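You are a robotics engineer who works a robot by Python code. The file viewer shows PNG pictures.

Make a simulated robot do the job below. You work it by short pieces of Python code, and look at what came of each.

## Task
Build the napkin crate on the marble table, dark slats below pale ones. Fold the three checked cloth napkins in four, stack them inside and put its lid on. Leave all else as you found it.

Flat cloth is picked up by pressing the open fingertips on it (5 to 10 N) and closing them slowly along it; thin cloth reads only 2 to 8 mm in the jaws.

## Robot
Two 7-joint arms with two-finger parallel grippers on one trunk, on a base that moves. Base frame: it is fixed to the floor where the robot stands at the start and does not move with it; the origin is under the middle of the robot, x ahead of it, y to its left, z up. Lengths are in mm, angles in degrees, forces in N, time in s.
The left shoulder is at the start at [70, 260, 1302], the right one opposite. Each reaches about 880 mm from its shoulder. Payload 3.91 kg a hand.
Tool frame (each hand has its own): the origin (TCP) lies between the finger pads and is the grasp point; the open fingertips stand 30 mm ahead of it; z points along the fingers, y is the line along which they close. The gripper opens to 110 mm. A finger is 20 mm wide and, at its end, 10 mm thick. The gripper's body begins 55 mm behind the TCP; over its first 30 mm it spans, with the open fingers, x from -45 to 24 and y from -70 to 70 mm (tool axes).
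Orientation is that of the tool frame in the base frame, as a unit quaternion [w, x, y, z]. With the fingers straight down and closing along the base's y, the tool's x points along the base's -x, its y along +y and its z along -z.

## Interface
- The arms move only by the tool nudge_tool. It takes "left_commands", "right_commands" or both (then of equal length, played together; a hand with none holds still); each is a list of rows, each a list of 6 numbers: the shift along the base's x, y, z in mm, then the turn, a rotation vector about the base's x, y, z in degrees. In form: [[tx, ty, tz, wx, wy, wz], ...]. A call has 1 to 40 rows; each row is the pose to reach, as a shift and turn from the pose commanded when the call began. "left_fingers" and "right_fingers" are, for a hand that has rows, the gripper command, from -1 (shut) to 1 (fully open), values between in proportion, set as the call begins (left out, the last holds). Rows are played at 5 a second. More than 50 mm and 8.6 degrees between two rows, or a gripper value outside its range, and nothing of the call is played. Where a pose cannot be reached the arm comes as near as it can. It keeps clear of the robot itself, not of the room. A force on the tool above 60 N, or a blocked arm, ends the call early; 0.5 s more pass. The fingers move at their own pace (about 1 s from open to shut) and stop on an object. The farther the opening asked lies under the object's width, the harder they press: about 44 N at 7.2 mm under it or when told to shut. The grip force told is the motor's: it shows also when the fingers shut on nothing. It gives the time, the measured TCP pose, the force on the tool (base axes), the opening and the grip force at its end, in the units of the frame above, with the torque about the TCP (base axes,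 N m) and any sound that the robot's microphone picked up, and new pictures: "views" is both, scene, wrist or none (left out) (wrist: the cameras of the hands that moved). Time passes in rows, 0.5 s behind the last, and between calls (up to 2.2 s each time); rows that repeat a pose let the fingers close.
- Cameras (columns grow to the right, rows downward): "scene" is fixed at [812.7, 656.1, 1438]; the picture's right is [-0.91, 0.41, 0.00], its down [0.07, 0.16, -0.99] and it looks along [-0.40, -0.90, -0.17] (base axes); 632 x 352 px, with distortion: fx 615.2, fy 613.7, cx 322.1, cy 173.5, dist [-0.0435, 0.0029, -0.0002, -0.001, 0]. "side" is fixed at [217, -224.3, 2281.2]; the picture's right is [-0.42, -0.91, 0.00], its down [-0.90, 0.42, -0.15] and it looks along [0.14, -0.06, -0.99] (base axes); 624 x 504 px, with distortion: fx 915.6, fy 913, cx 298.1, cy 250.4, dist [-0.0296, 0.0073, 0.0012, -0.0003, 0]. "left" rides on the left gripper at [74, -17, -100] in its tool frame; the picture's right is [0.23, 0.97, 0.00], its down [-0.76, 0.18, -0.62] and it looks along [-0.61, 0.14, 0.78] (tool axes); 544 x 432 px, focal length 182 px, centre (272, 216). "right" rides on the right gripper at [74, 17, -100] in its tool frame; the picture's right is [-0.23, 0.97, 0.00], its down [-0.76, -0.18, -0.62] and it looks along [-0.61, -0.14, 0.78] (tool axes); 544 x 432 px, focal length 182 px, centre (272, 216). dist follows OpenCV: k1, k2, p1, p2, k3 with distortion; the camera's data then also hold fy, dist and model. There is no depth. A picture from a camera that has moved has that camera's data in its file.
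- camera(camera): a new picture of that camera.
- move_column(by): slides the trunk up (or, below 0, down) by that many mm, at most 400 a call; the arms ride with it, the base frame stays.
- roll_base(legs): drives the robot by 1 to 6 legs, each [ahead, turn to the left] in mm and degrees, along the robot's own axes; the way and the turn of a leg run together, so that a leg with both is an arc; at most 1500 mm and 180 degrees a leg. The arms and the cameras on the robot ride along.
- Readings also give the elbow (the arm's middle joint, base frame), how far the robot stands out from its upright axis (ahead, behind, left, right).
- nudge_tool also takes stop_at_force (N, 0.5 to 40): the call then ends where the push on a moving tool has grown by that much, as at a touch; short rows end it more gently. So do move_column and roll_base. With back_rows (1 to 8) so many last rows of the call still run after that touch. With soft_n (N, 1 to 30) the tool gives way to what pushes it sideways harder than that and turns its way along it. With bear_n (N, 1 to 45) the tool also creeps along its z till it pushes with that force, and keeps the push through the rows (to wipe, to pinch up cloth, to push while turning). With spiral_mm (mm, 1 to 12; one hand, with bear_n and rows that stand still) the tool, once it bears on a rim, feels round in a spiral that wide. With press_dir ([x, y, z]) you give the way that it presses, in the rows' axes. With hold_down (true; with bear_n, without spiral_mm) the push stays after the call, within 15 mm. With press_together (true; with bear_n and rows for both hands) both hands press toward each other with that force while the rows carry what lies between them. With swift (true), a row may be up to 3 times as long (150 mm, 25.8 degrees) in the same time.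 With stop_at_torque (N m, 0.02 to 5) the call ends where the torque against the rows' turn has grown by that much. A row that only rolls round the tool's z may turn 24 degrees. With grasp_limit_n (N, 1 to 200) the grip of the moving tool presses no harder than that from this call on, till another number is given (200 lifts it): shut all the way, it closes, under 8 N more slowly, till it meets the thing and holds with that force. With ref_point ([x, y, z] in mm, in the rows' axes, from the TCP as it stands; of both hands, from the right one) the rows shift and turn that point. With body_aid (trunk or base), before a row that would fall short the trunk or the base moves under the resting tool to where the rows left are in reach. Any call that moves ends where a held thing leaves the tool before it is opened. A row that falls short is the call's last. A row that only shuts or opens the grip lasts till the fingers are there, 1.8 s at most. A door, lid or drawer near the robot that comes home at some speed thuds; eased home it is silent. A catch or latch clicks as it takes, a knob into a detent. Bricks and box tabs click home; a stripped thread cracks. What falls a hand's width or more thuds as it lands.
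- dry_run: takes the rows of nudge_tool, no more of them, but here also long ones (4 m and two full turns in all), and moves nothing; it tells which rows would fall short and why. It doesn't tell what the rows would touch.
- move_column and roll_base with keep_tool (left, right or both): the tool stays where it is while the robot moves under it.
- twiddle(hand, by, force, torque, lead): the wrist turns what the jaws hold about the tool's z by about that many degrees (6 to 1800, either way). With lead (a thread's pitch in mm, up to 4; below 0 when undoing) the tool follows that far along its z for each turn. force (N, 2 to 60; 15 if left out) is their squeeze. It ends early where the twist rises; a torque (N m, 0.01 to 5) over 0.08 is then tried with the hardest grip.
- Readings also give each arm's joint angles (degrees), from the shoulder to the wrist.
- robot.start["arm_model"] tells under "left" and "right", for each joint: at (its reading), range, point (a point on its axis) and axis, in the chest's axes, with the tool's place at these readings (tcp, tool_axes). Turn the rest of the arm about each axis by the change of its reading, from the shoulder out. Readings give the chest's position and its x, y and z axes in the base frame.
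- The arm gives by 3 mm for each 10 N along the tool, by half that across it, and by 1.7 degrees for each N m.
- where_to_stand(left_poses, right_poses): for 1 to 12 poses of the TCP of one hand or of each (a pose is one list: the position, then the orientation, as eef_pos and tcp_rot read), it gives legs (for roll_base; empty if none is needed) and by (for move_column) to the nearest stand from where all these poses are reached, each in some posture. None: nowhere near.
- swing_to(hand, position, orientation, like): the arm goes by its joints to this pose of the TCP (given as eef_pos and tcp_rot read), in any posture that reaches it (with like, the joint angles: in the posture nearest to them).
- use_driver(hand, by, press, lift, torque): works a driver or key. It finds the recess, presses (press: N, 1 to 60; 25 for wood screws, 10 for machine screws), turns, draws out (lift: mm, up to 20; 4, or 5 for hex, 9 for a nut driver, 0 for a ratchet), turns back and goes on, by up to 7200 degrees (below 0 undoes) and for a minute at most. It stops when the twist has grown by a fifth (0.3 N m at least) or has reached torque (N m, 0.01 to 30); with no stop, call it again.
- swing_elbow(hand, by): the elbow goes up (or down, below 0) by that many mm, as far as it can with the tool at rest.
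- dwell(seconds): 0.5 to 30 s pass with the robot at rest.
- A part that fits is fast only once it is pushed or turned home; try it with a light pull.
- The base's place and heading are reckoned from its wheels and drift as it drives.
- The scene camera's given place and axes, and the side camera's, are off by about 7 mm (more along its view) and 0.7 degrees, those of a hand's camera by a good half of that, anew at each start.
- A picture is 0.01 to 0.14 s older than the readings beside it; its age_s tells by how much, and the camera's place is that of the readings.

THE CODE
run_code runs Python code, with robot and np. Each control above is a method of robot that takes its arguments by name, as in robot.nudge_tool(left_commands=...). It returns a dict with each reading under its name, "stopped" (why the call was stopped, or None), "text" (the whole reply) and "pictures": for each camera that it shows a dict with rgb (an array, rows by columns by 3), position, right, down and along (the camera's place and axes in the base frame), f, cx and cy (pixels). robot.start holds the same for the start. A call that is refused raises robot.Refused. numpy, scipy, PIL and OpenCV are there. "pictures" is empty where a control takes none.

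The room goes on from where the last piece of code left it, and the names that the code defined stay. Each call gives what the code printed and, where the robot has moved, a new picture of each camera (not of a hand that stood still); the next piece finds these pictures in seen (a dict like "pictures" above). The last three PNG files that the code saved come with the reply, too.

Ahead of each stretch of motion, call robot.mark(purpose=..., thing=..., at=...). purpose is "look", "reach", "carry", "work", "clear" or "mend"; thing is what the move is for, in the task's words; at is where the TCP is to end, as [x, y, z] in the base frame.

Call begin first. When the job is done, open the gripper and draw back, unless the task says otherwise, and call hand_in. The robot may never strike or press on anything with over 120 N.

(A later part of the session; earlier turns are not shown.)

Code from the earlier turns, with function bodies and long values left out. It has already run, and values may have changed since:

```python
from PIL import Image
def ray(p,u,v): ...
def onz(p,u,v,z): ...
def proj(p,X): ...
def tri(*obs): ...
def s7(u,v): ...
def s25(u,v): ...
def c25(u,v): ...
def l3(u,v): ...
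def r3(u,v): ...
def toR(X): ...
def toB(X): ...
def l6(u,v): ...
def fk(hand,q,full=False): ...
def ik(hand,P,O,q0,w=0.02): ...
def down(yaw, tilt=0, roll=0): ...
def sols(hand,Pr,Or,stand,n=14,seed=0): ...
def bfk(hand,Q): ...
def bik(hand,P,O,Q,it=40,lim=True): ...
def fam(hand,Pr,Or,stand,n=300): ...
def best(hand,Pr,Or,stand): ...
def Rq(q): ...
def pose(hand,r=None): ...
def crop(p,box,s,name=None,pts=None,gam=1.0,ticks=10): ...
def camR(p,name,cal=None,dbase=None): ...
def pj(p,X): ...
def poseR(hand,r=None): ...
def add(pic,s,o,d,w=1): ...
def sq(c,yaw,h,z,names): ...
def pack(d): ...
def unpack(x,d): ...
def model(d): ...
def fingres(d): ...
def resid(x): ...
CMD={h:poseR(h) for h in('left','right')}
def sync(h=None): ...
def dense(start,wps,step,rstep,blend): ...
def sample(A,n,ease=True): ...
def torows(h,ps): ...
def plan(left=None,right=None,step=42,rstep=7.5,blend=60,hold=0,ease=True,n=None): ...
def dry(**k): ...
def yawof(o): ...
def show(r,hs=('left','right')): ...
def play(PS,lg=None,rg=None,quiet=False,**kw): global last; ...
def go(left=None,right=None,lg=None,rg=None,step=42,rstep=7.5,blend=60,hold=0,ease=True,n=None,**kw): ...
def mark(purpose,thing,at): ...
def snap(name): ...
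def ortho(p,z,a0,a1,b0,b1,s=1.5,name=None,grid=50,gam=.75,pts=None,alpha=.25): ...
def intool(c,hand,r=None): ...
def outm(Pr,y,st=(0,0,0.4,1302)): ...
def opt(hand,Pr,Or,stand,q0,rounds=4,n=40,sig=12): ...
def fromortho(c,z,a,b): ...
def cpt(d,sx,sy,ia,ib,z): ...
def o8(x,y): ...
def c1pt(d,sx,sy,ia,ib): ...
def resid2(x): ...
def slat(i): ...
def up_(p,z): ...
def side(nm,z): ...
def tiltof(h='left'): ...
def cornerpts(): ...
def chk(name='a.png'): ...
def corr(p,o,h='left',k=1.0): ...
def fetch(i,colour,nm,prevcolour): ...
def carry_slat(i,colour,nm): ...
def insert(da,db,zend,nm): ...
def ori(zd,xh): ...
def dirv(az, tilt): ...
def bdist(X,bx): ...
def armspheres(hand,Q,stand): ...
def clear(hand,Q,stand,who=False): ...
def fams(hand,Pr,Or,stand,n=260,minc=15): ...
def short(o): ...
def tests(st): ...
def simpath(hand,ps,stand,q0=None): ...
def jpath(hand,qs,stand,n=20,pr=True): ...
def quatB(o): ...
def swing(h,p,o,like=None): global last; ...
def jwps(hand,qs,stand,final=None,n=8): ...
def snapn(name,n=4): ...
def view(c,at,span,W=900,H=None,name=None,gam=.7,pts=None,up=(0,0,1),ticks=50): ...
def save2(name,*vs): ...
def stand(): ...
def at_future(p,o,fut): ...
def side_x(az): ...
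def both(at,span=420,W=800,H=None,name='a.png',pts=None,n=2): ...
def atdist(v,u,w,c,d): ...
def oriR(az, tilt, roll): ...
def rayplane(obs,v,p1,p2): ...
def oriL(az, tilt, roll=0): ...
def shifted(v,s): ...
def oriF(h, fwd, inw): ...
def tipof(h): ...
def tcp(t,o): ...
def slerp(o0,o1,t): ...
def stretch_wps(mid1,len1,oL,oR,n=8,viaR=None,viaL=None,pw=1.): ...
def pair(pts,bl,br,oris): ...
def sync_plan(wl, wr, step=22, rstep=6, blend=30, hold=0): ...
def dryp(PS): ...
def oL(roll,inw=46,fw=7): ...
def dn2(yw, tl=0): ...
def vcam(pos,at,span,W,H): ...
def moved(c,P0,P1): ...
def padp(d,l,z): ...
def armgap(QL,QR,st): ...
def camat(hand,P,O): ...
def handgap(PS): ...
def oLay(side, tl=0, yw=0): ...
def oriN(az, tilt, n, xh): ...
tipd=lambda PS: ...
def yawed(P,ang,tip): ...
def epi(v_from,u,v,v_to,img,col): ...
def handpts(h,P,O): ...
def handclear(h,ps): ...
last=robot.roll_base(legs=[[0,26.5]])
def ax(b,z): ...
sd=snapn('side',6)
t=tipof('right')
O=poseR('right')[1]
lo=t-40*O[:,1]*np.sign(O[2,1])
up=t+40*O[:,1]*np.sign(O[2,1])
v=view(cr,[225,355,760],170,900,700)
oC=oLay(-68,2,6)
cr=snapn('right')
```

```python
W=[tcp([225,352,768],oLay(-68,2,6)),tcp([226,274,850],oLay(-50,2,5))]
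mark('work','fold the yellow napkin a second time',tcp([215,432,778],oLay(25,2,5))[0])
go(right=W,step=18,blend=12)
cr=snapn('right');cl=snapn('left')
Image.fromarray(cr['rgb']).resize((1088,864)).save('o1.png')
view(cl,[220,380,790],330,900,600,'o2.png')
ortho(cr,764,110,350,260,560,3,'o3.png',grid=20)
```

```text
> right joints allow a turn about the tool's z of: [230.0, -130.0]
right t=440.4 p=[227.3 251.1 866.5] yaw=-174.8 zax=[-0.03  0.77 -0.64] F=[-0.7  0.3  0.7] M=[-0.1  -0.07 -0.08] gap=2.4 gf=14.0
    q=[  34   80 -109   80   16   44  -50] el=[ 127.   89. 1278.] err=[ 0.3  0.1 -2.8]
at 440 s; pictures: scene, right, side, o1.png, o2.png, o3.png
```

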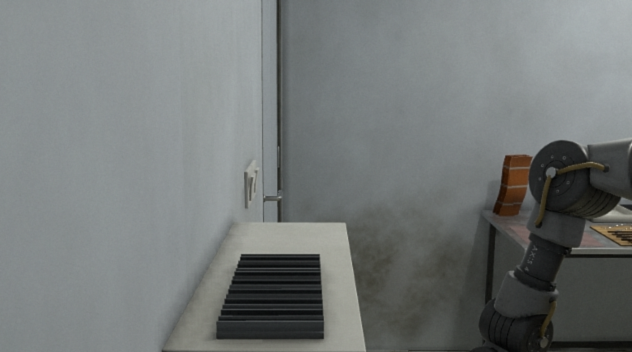

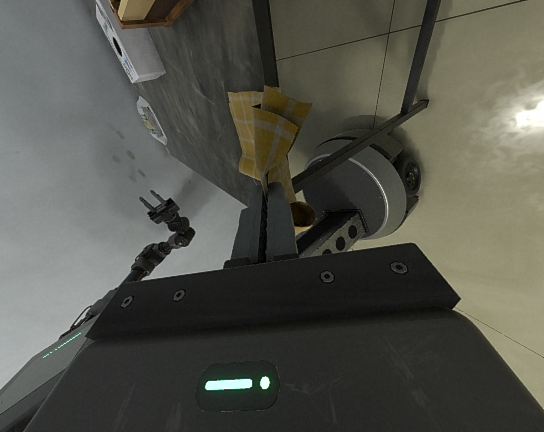

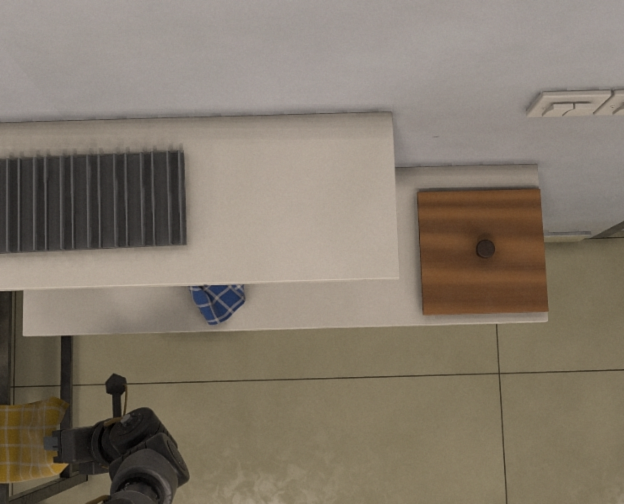

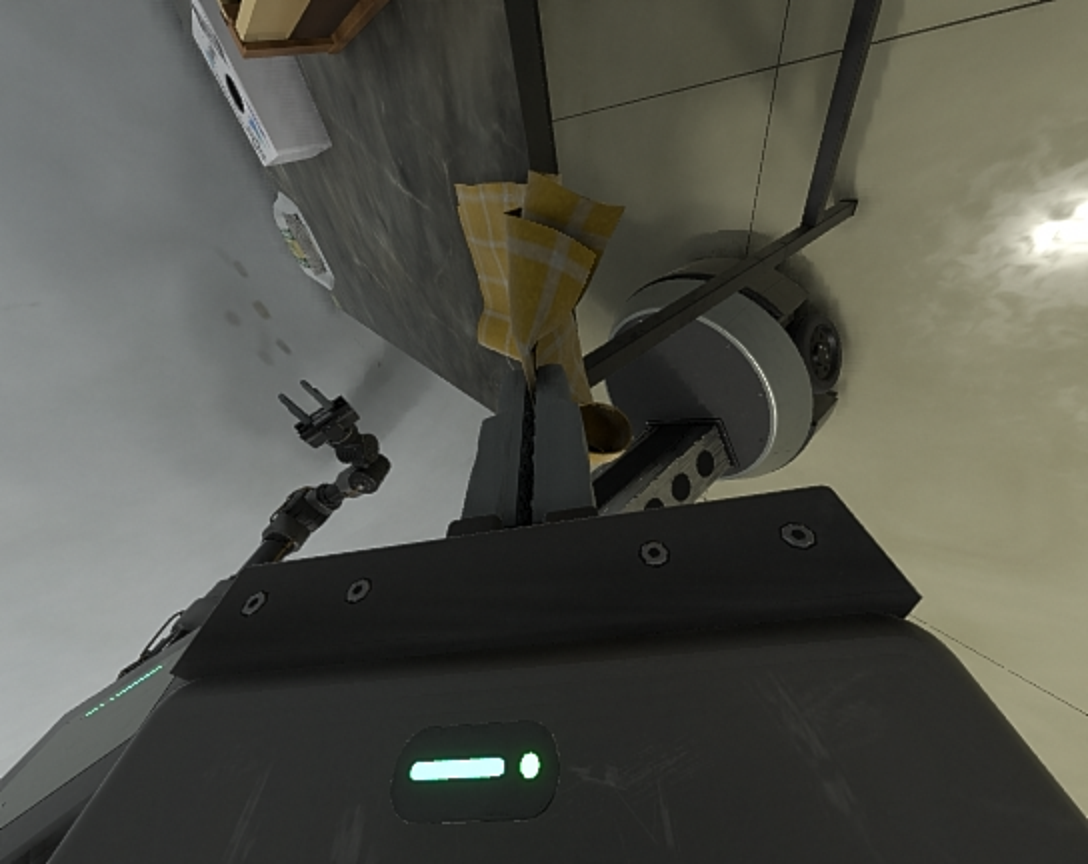

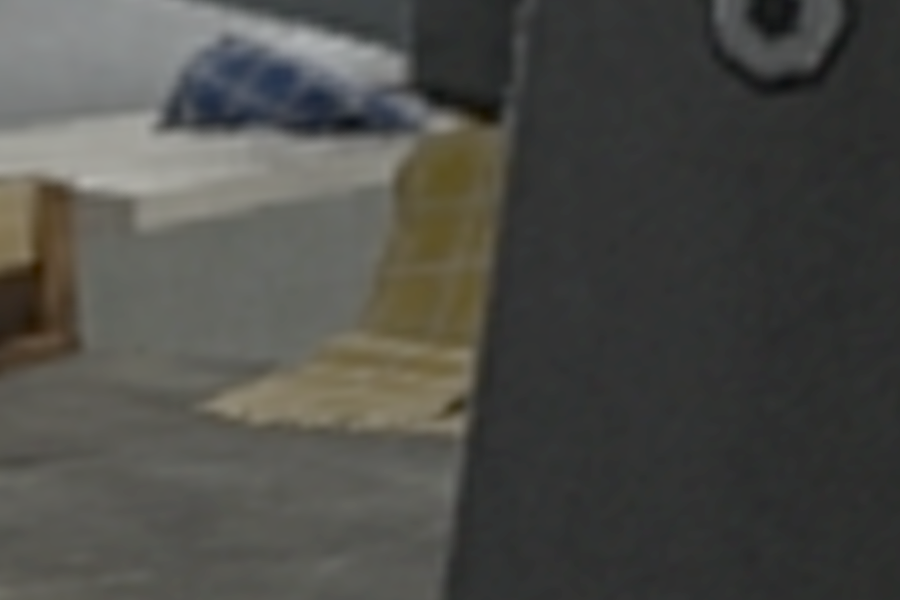

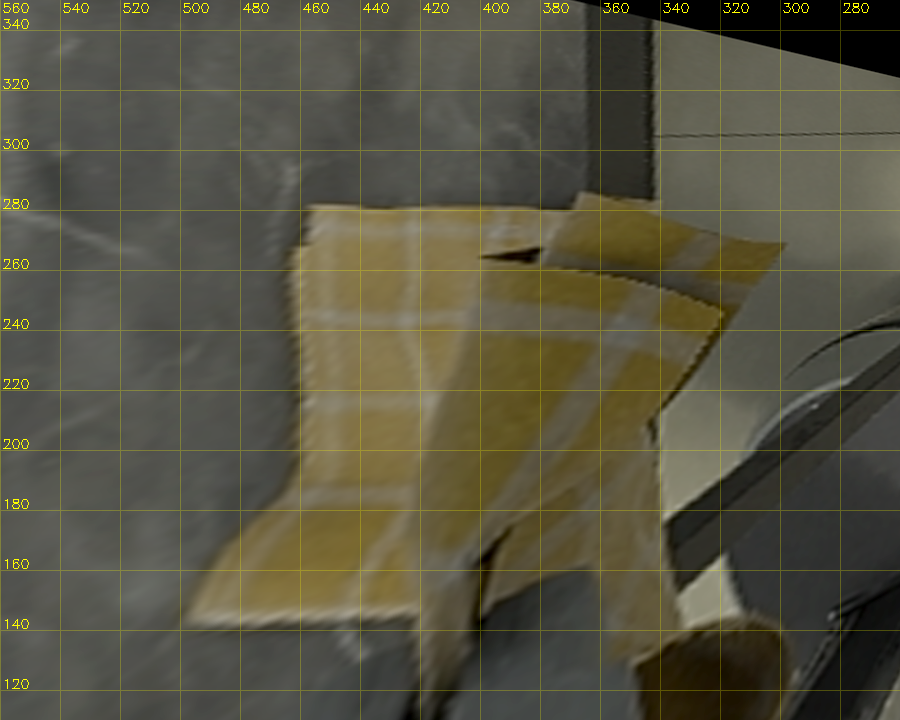

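```python
W=[tcp([220,342,874],oLay(-15,2,3)),tcp([214,410,820],oLay(18,2,2))]
P1=plan(right=W,step=18,blend=30);print(dryp(P1));play(P1)
cr=snapn('right');cl=snapn('left')
Image.fromarray(cr['rgb']).resize((1088,864)).save('o1.png')
view(cl,[220,400,790],330,900,600,'o2.png')
ortho(cr,766,110,350,260,560,3,'o3.png',grid=20)
```

```text
13 rows: every row is in reach
True
  > right joints allow a turn about the tool's z of: [170.0, -180.0]
right t=444.1 p=[212.3 418.9 845.3] yaw=-177.8 zax=[ 0.04 -0.31 -0.95] F=[-0.8 -0.2 -0.2] M=[ 0.06 -0.09  0.04] gap=2.4 gf=13.2
    q=[  67   42 -116  106  -73  -29    4] el=[ 263.  316. 1230.] err=[-0.3 -0.3 -3.2]
at 445 s; pictures: scene, right, side, o1.png, o2.png, o3.png
```

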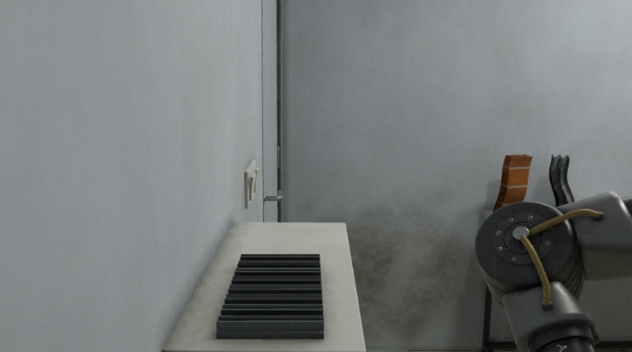

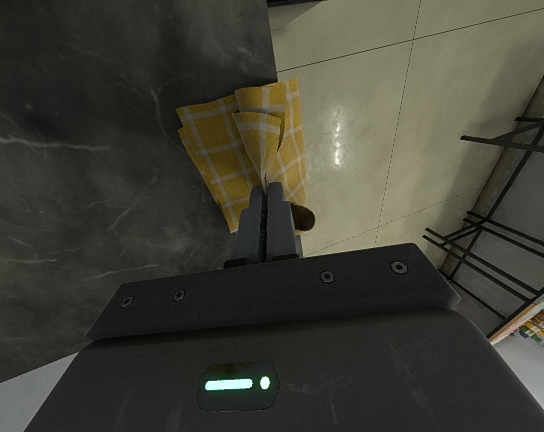

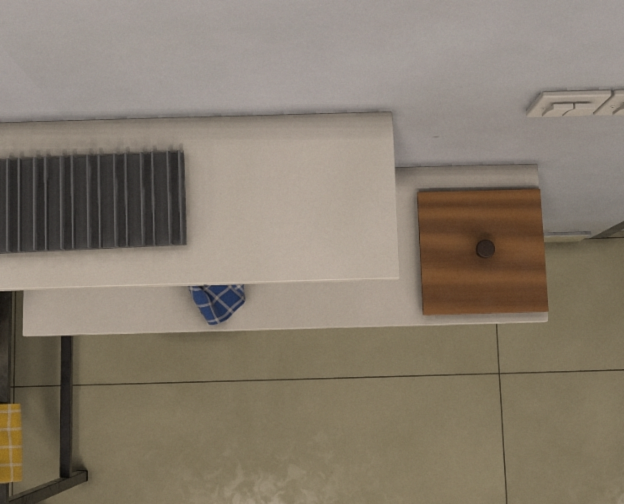

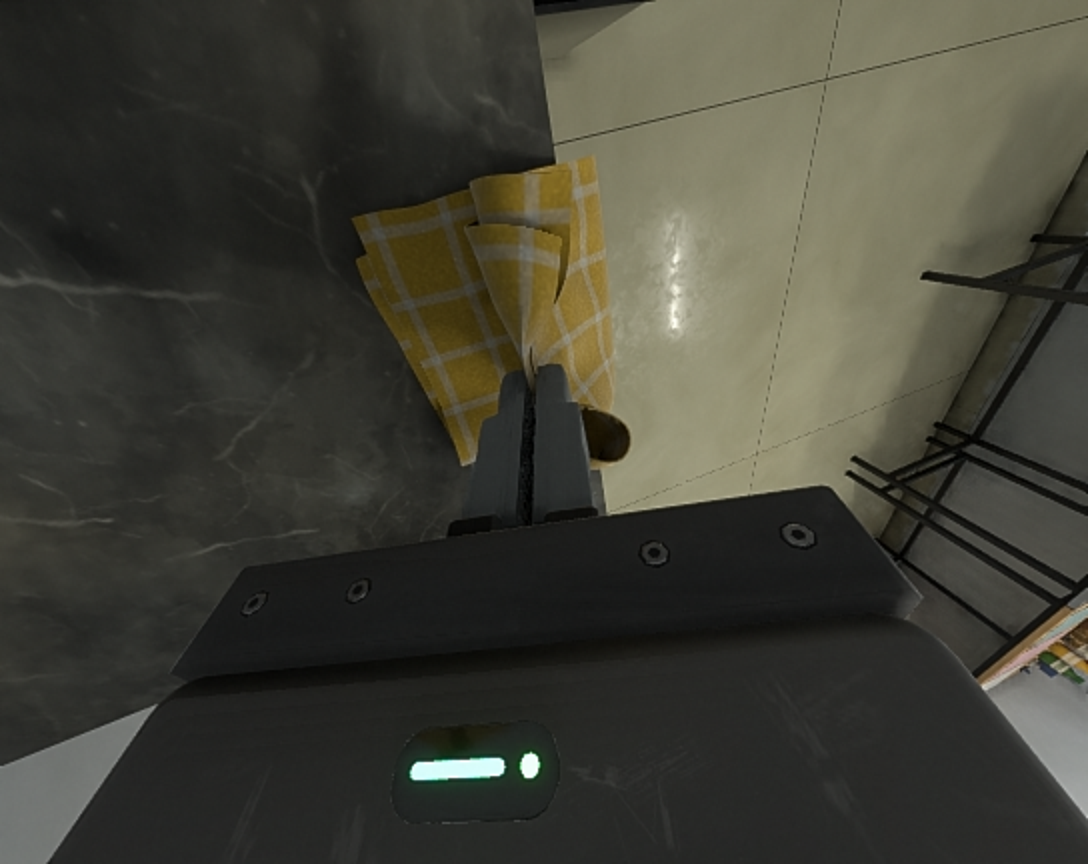

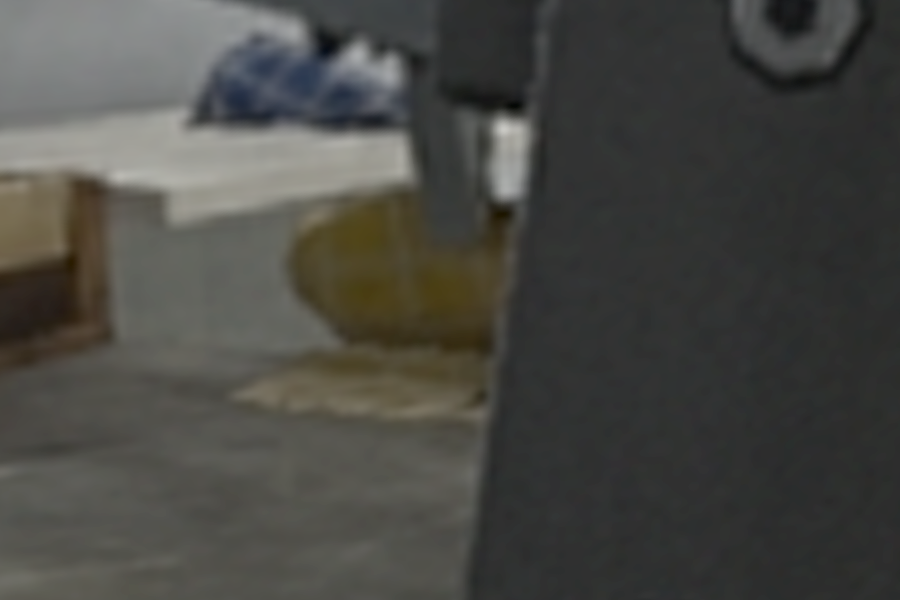

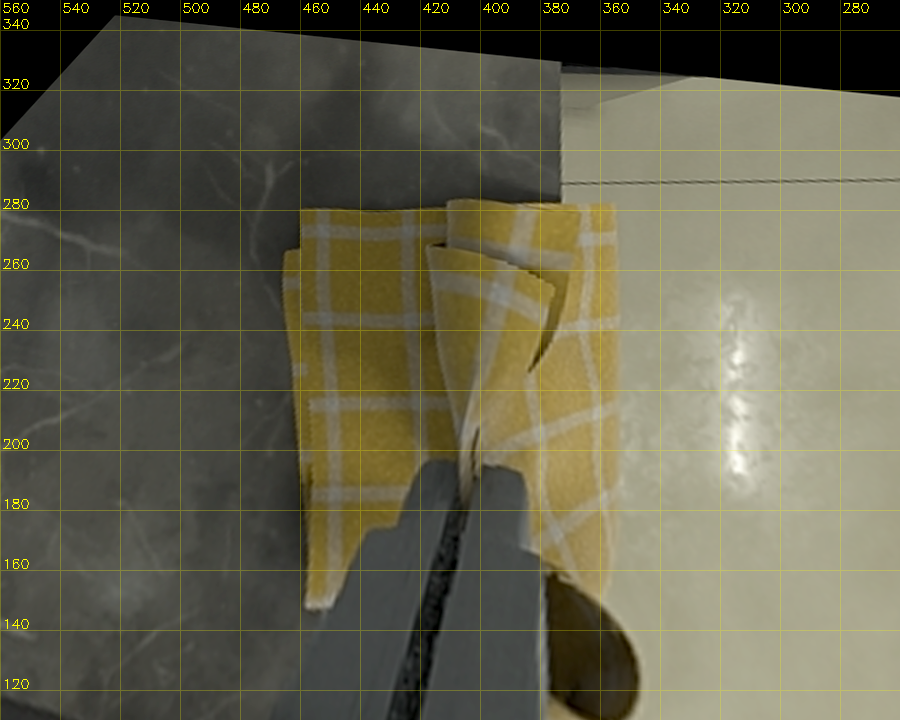

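```python
W=[tcp([211,438,780],oLay(36,2,1))]
P1=plan(right=W,step=14,rstep=5);print(dryp(P1))
print(simpath('right',P1['right'],stand()).round(0).astype(int)[-1],[ (j['range']) for j in robot.start['arm_model']['right']['joints']] if 'joints' in robot.start['arm_model']['right'] else robot.start['arm_model']['right'].keys())
play(P1)
cr=snapn('right');cl=snapn('left');sd=snapn('side')
Image.fromarray(cr['rgb']).resize((1088,864)).save('o1.png')
ortho(sd,778,130,330,260,400,4,'o2.png',grid=20)
ortho(cr,768,110,350,300,560,3,'o3.png',grid=20)
```

```text
6 rows: every row is in reach
True
[  63   21 -121   81  -84  -19   10    1] dict_keys(['at', 'range', 'point', 'axis', 'slides', 'tcp', 'tool_axes'])
  > right joints allow a turn about the tool's z of: [160.0, -190.0]
right t=447.0 p=[209.4 455.6 801.5] yaw=-178.9 zax=[ 0.04 -0.59 -0.81] F=[-0.3 -0.1 -0.1] M=[ 0.03 -0.02  0.03] gap=2.4 gf=13.0
    q=[  66   18 -131   82  -77  -13   12] el=[ 248.  468. 1194.] err=[-0.2  0.  -2.8]
at 447 s; pictures: scene, right, side, o1.png, o2.png, o3.png
```

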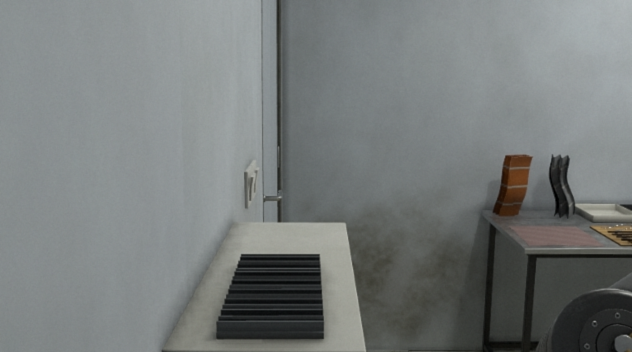

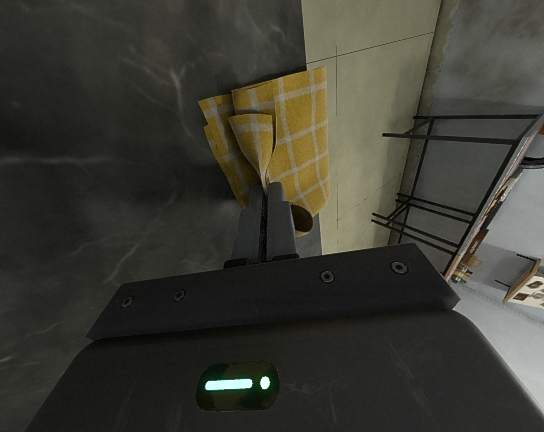

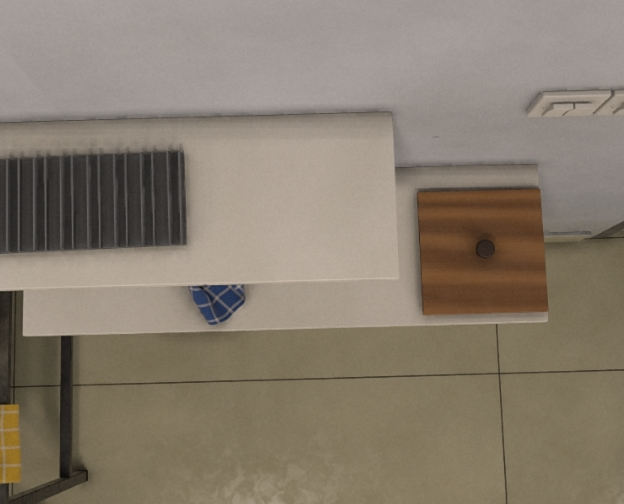

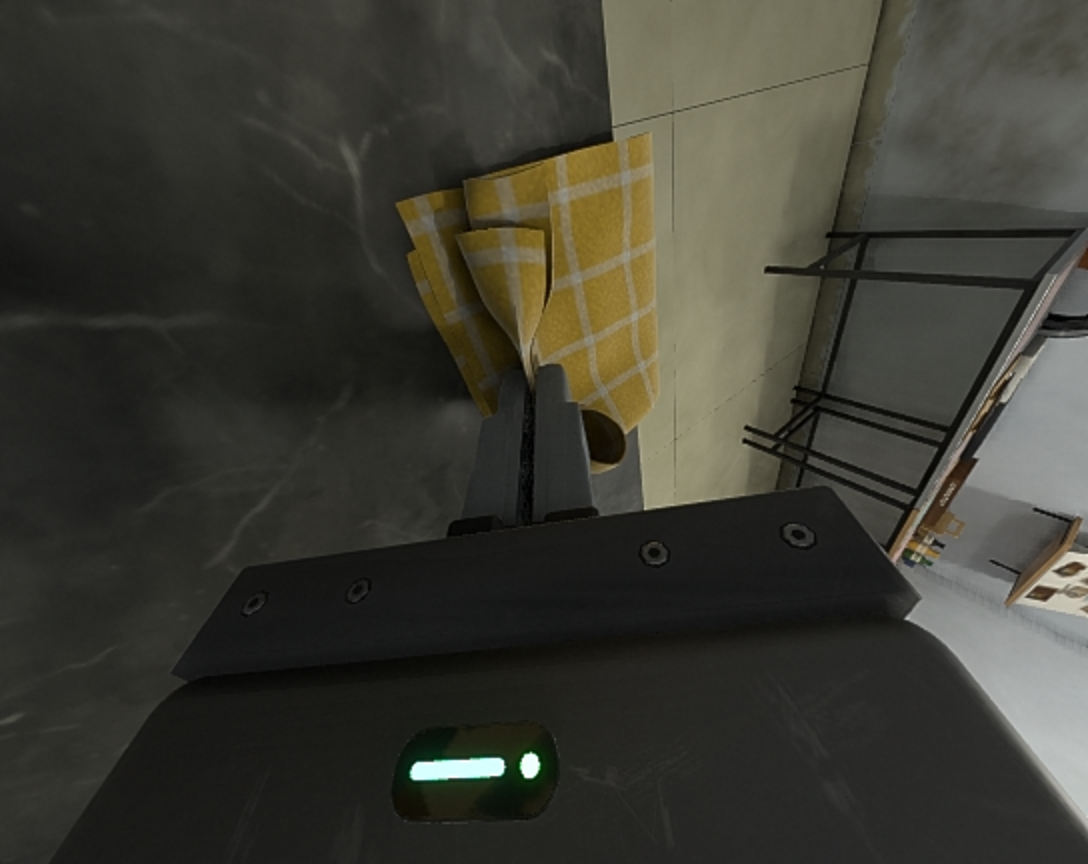

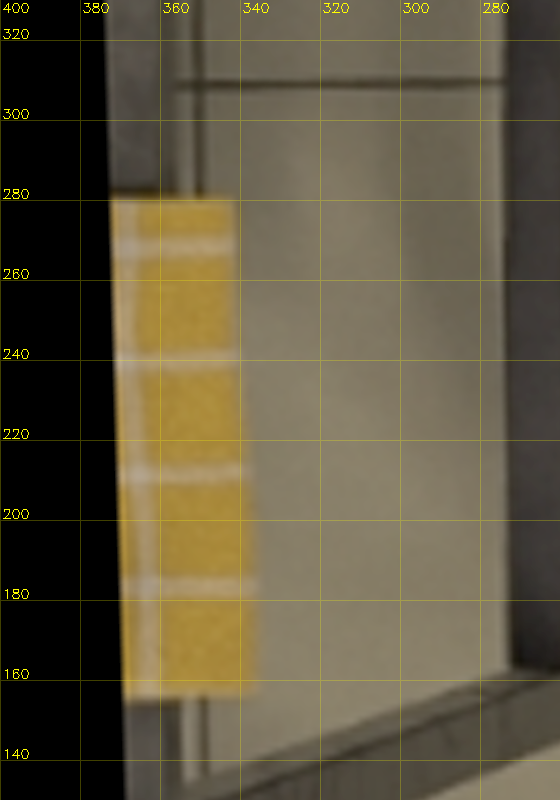

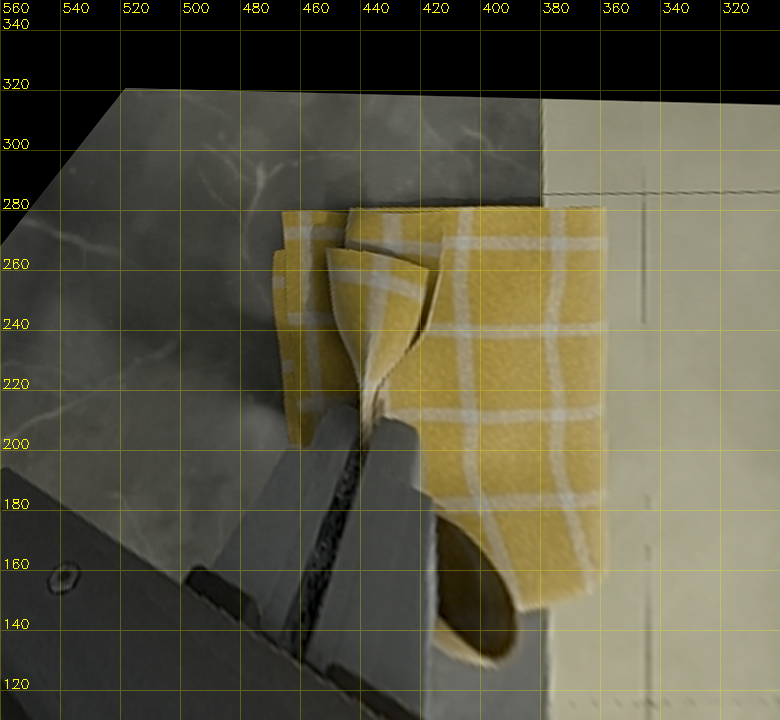

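```python
mark('clear','yellow napkin',tcp([214,430,850],oLay(5,2,1))[0])
W=[tcp([211,448,781],oLay(35,2,1)),tcp([211,468,792],oLay(30,2,1)),tcp([212,466,825],oLay(20,2,1)),tcp([214,425,848],oLay(0,2,1))]
P1=plan(right=W,step=14,rstep=6,blend=14)
P1['right']=[CMD['right']]*1+P1['right']
print(dryp(P1));play(P1,rg=18,grasp_limit_n=200)
cr=snapn('right');cl=snapn('left');sd=snapn('side')
Image.fromarray(cr['rgb']).resize((1088,864)).save('o1.png')
view(cl,[220,420,780],260,900,600,'o2.png')
ortho(cr,772,110,350,300,560,3,'o3.png',grid=20)
```

```text
12 rows: every row is in reach
True
  > right joints allow a turn about the tool's z of: [180.0, -160.0]
right t=455.1 p=[213.1 425.1 875.1] yaw=-178.7 zax=[ 0.04  0.   -1.  ] F=[-0.3  0.1 -0.2] M=[-0.01 -0.04  0.  ] gap=18.5 gf=0.0
    q=[  75   56 -123  116  -50  -28  -10] el=[ 251.  236. 1281.] err=[ 0.2  0.1 -2.9]
at 455 s; pictures: scene, right, side, o1.png, o2.png, o3.png
```

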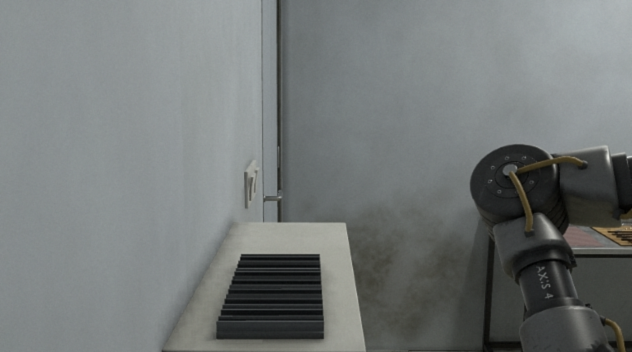

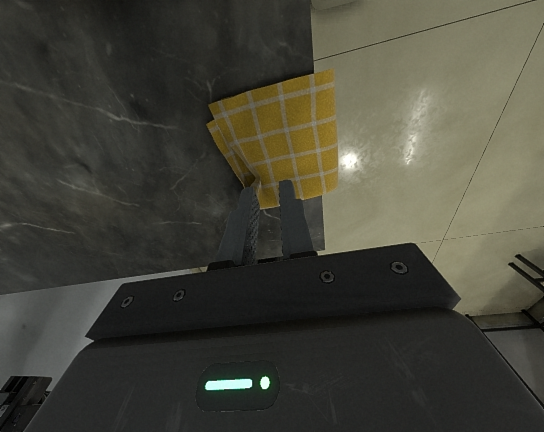

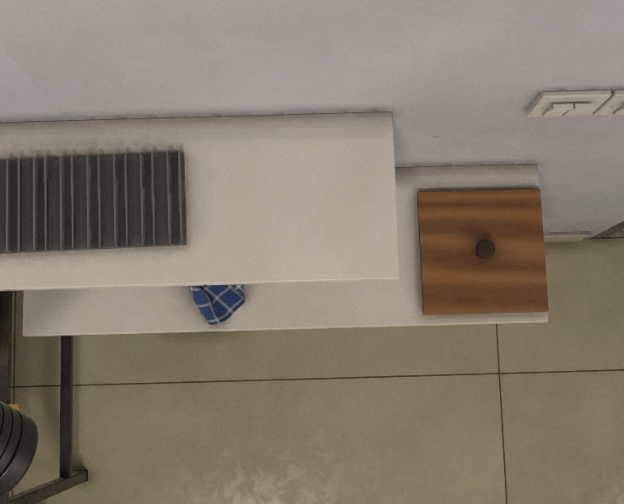

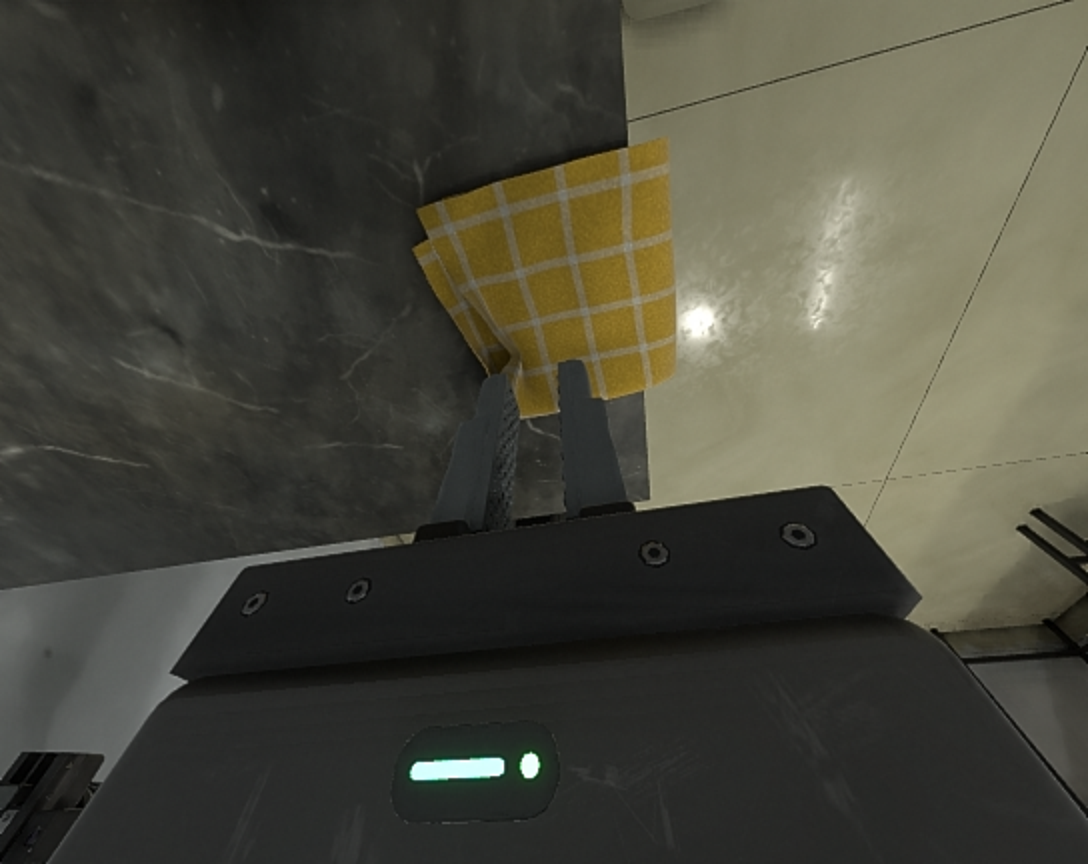

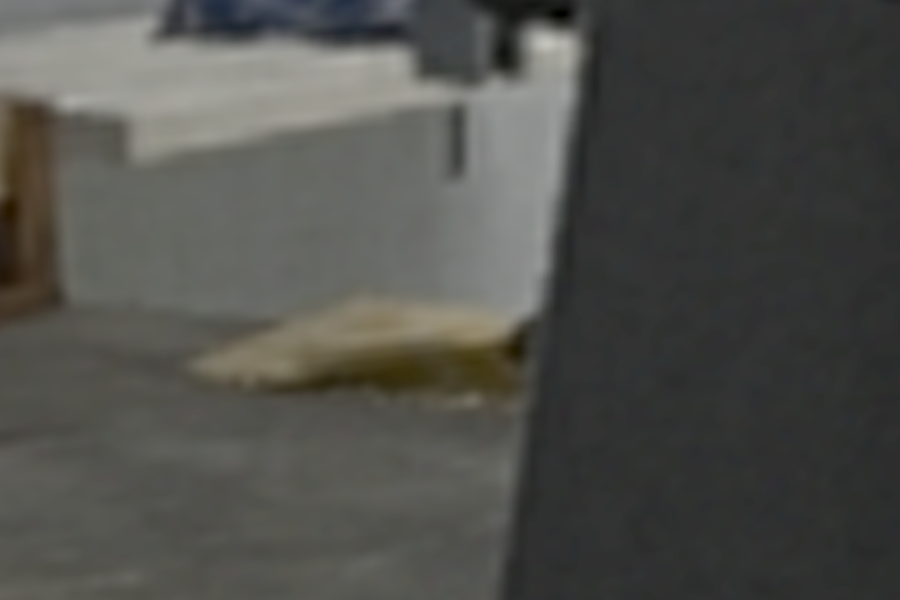

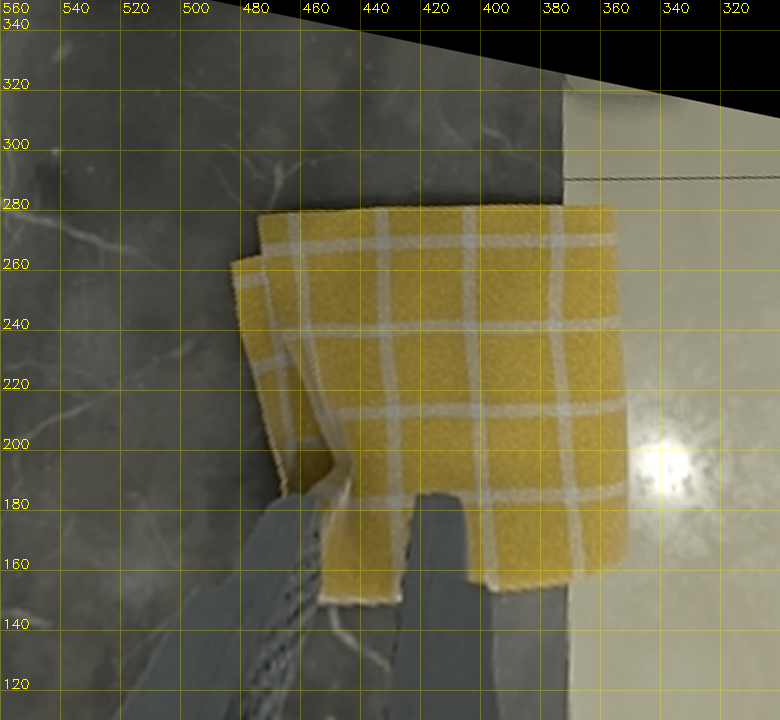

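```python
ST=stand();print(ST)
for tl in (2,10,16):
    W=[tcp([216,352,815],oLay(-40,tl,2)),tcp([218,363,769],oLay(-68,tl,2)),tcp([230,380,900],oLay(-25,tl,1)),tcp([460,550,950],oLay(-5,tl,0)),tcp([468,550,895],oLay(-10,tl,0)),tcp([468,460,800],oLay(-28,tl,0))]
    print('tl',tl)
    q=None;ps=[];cur=CMD['right']
    for w in W:
        ps+=sample(dense(cur,[w],22,7,1)[0],10,False);cur=w
    S=simpath('right',ps,ST);print(S[9::10].round(0).astype(int))
print(robot.start['arm_model']['right']['range'])
```

```text
(np.float64(-271.62459774838186), np.float64(587.3875193584129), 28.544846057901257, np.float64(1359.3))
tl 2
[[  51   76 -124   95    9   17  -49    0]
 [  12   53  -93   45   52   58  -22    0]
 [  85   82 -134  116  -24   -6  -41    0]
 [  93   34 -129   68  -50   16  -22    0]
 [  86   34 -128   61  -42   18  -25    0]
 [  65   43 -121   45  -16   34  -35    0]]
tl 10
[[  47   76 -125   98   20    9  -51    0]
 [  11   53 -100   47   63   46  -17    0]
 [  78   84 -130  121  -15  -16  -44    0]
 [  92   38 -123   77  -51    1  -20    0]
 [  84   39 -122   71  -41    2  -24    0]
 [  64   49 -118   57  -12   19  -35    0]]
tl 16
[[  43   76 -126  100   28    3  -52    0]
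 [  11   52 -106   49   69   36  -17    0]
 [  70   85 -127  123   -6  -23  -49    0]
 [  90   41 -118   82  -52  -10  -19    0]
 [  82   41 -118   76  -41   -9  -24    0]
 [  62   51 -115   63   -9   10  -36    0]]
[[-66.0, 170.0], [-23.0, 147.0], [-147.0, 147.0], [2.0, 144.0], [-84.0, 84.0], [-115.0, 115.0], [-172.0, 172.0]]
at 455 s; pictures: none, as the robot has not moved
```

```python
oC=oLay(-68,10,2)
W=[tcp([215,362,828],oLay(-36,6,2)),tcp([217,354,788],oLay(-58,9,2)),tcp([218,361.5,770],oC)]
P1=plan(right=W,step=22,rstep=7,blend=16);print(dryp(P1))
mark('reach','folded yellow napkin',W[-1][0])
play(P1,rg=62)
cr=snapn('right')
view(cr,[218,358,772],170,900,700,'o2.png')
```

```text
12 rows: every row is in reach
True
  > right joints allow a turn about the tool's z of: [300.0, -170.0]
right t=458.0 p=[213.4 333.2 778.5] yaw=-178.1 zax=[ 0.14  0.92 -0.37] F=[-0.4  0.5  1.7] M=[-0.21  0.02 -0.06] gap=62.3 gf=0.1
    q=[  9  53 -96  47  60  48 -20] el=[  82.  162. 1109.] err=[-0.3 -0.7 -2.6]
at 458 s; pictures: scene, right, side, o2.png
```

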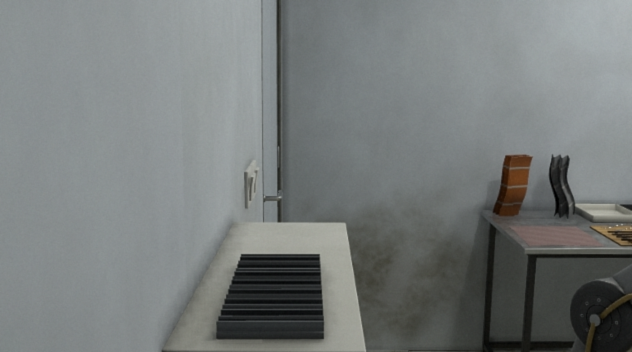

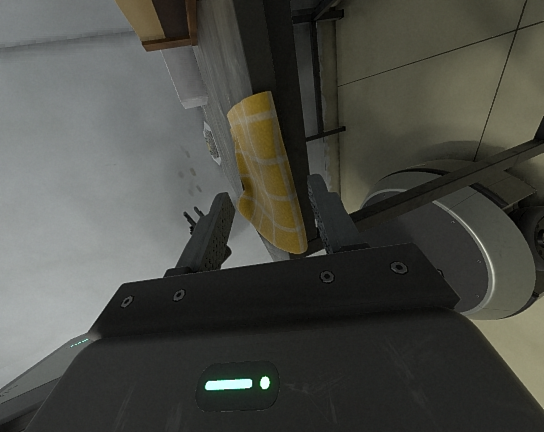

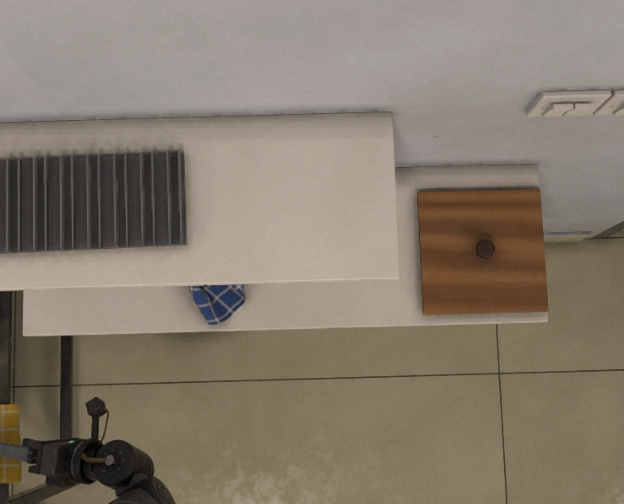

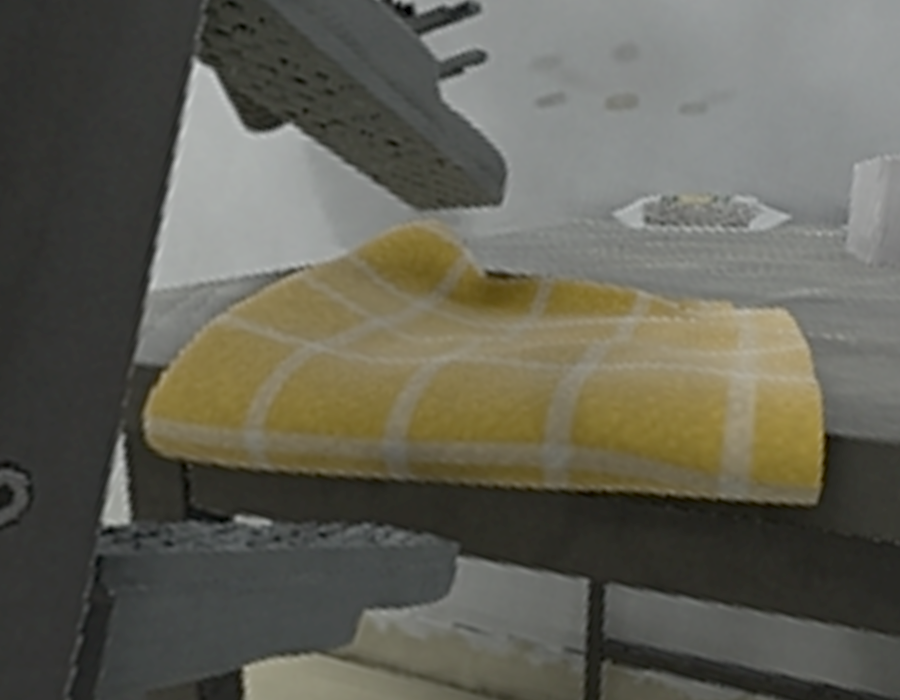

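```python
mark('work','clamp the folded yellow napkin',tcp([218,363.5,770.5],oC)[0])
go(right=[tcp([218,363.5,770.5],oC)],n=2,ease=False,hold=2,rg=0,grasp_limit_n=22)
if last['right_gripper_opening' if 'right_gripper_opening' in last else [k for k in last if 'right' in k and 'open' in k][0]]>6:
    play({'right':[CMD['right']]},rg=0)
cr=snapn('right')
view(cr,[218,358,772],170,900,700,'o2.png')
```

```text
> right joints allow a turn about the tool's z of: [300.0, -170.0]
right t=459.3 p=[213.6 335.3 778.7] yaw=-178.1 zax=[ 0.14  0.92 -0.37] F=[-0.5  0.4  1.7] M=[-0.22  0.01 -0.08] gap=32.9 gf=0.0
    q=[ 10  53 -97  48  60  47 -20] el=[  84.  162. 1110.] err=[-0.2 -0.6 -2.9]
Traceback (most recent call last):
  File "code193", line 3, in <module>
    if last['right_gripper_opening' if 'right_gripper_opening' in last else [k for k in last if 'right' in k and 'open' in k][0]]>6:
                                                                            ~~~~~~~~~~~~~~~~~~~~~~~~~~~~~~~~~~~~~~~~~~~~~~~~~^^^
IndexError: list index out of range
at 459 s; pictures: scene, right, side
```

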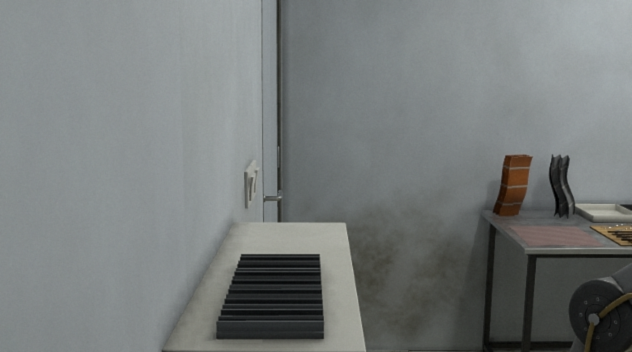

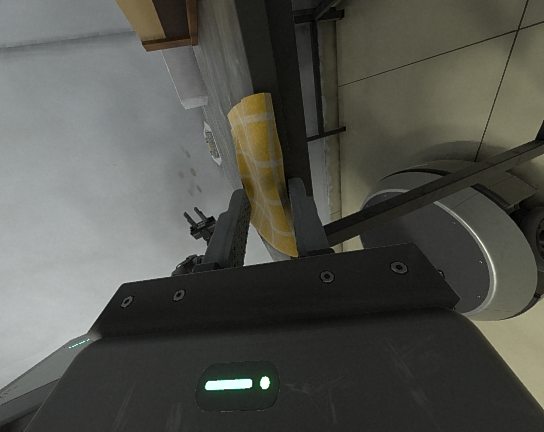

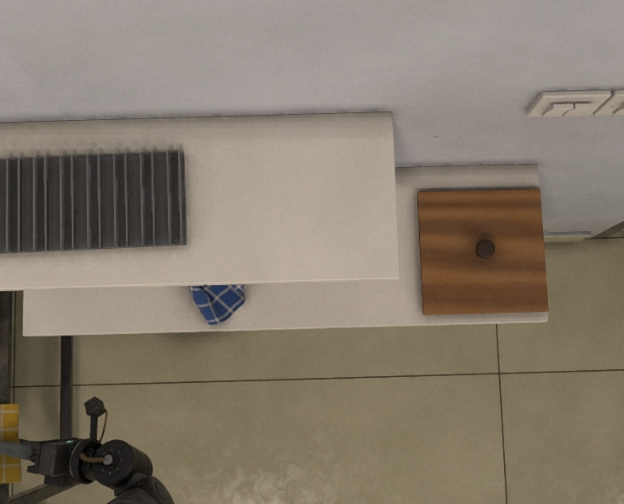

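```python
print([k for k in last if k.startswith('right')])
play({'right':[CMD['right']]},rg=0)
cr=snapn('right')
view(cr,[218,358,772],170,900,700,'o2.png')
```

```text
['right_eef_pos', 'right_tcp_rot', 'right_wrist_force', 'right_mean force', 'right_moment', 'right_finger_gap', 'right_finger_force', 'right_joint angles', 'right_elbow', "right joints allow a turn about the tool's z of"]
  > right joints allow a turn about the tool's z of: [300.0, -170.0]
right t=460.8 p=[213.7 335.4 779. ] yaw=-178.3 zax=[ 0.14  0.92 -0.36] F=[-0.2  0.8  1.7] M=[-0.2   0.02 -0.06] gap=2.4 gf=44.0
    q=[ 10  53 -97  48  60  47 -20] el=[  83.  161. 1110.] err=[-0.1 -0.6 -2.6]
at 461 s; pictures: scene, right, side, o2.png
```

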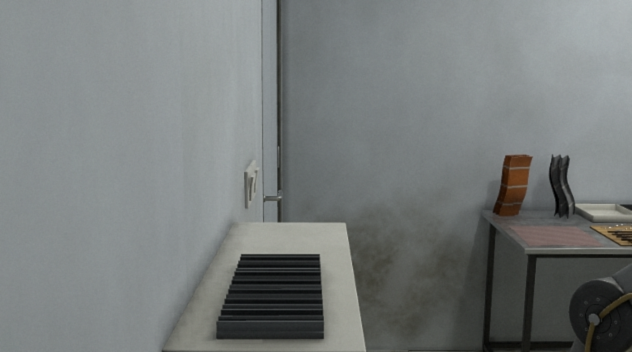

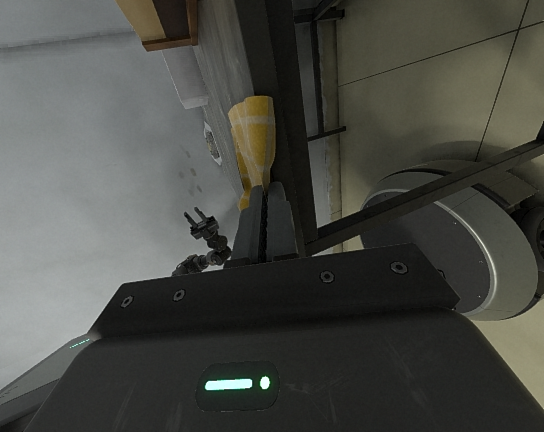

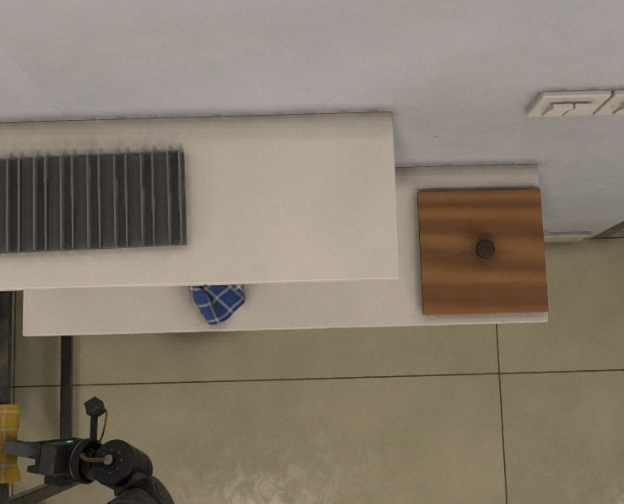

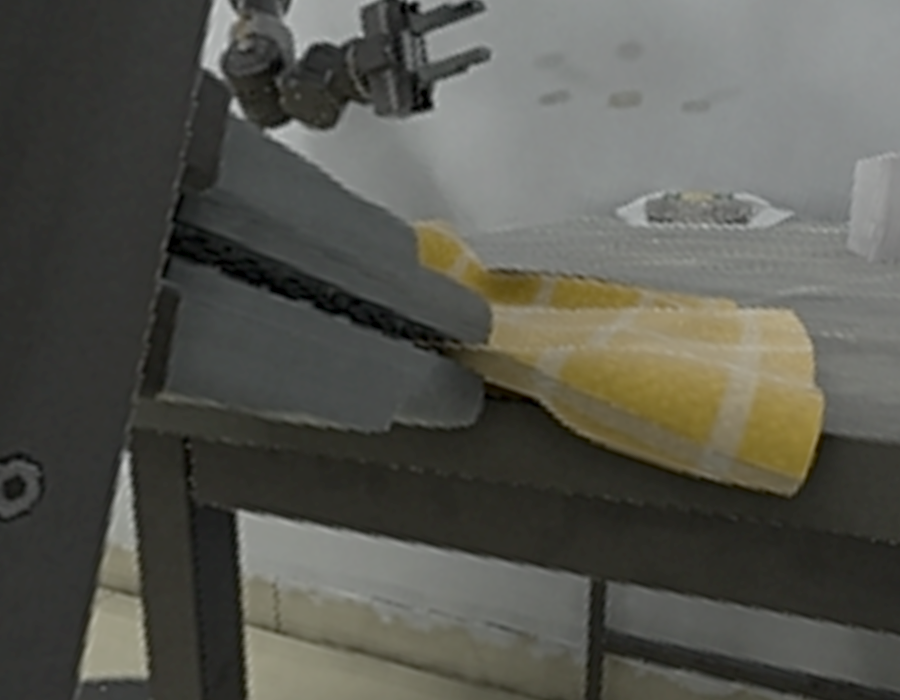

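```python
W=[tcp([219,372,835],oLay(-55,10,2)),tcp([255,405,925],oLay(-40,10,1)),tcp([380,470,965],oLay(-32,10,0)),tcp([466,510,955],oLay(-28,10,0))]
P1=plan(right=W,step=28,rstep=6,blend=50);print(dryp(P1))
mark('carry','folded yellow napkin into the crate',tcp([468,460,800],oLay(-25,10,0))[0])
play(P1)
cr=snapn('right');cl=snapn('left')
Image.fromarray(cr['rgb']).resize((1088,864)).save('o1.png')
view(cl,[466,510,880],300,900,800,'o2.png')
ortho(cr,832.5,340,620,350,630,3,'o3.png',grid=20)
```

```text
17 rows: every row is in reach
True
  > right joints allow a turn about the tool's z of: [220.0, -150.0]
right t=464.8 p=[460.6 496.  978.1] yaw=180.0 zax=[ 0.17  0.46 -0.87] F=[-0.5 -0.1  0.2] M=[ 0.04 -0.05 -0.02] gap=2.8 gf=22.5
    q=[  80   58 -108   81  -35    8  -34] el=[ 255.  231. 1315.] err=[-0.2 -0.1 -3. ]
at 465 s; pictures: scene, right, side, o1.png, o2.png, o3.png
```

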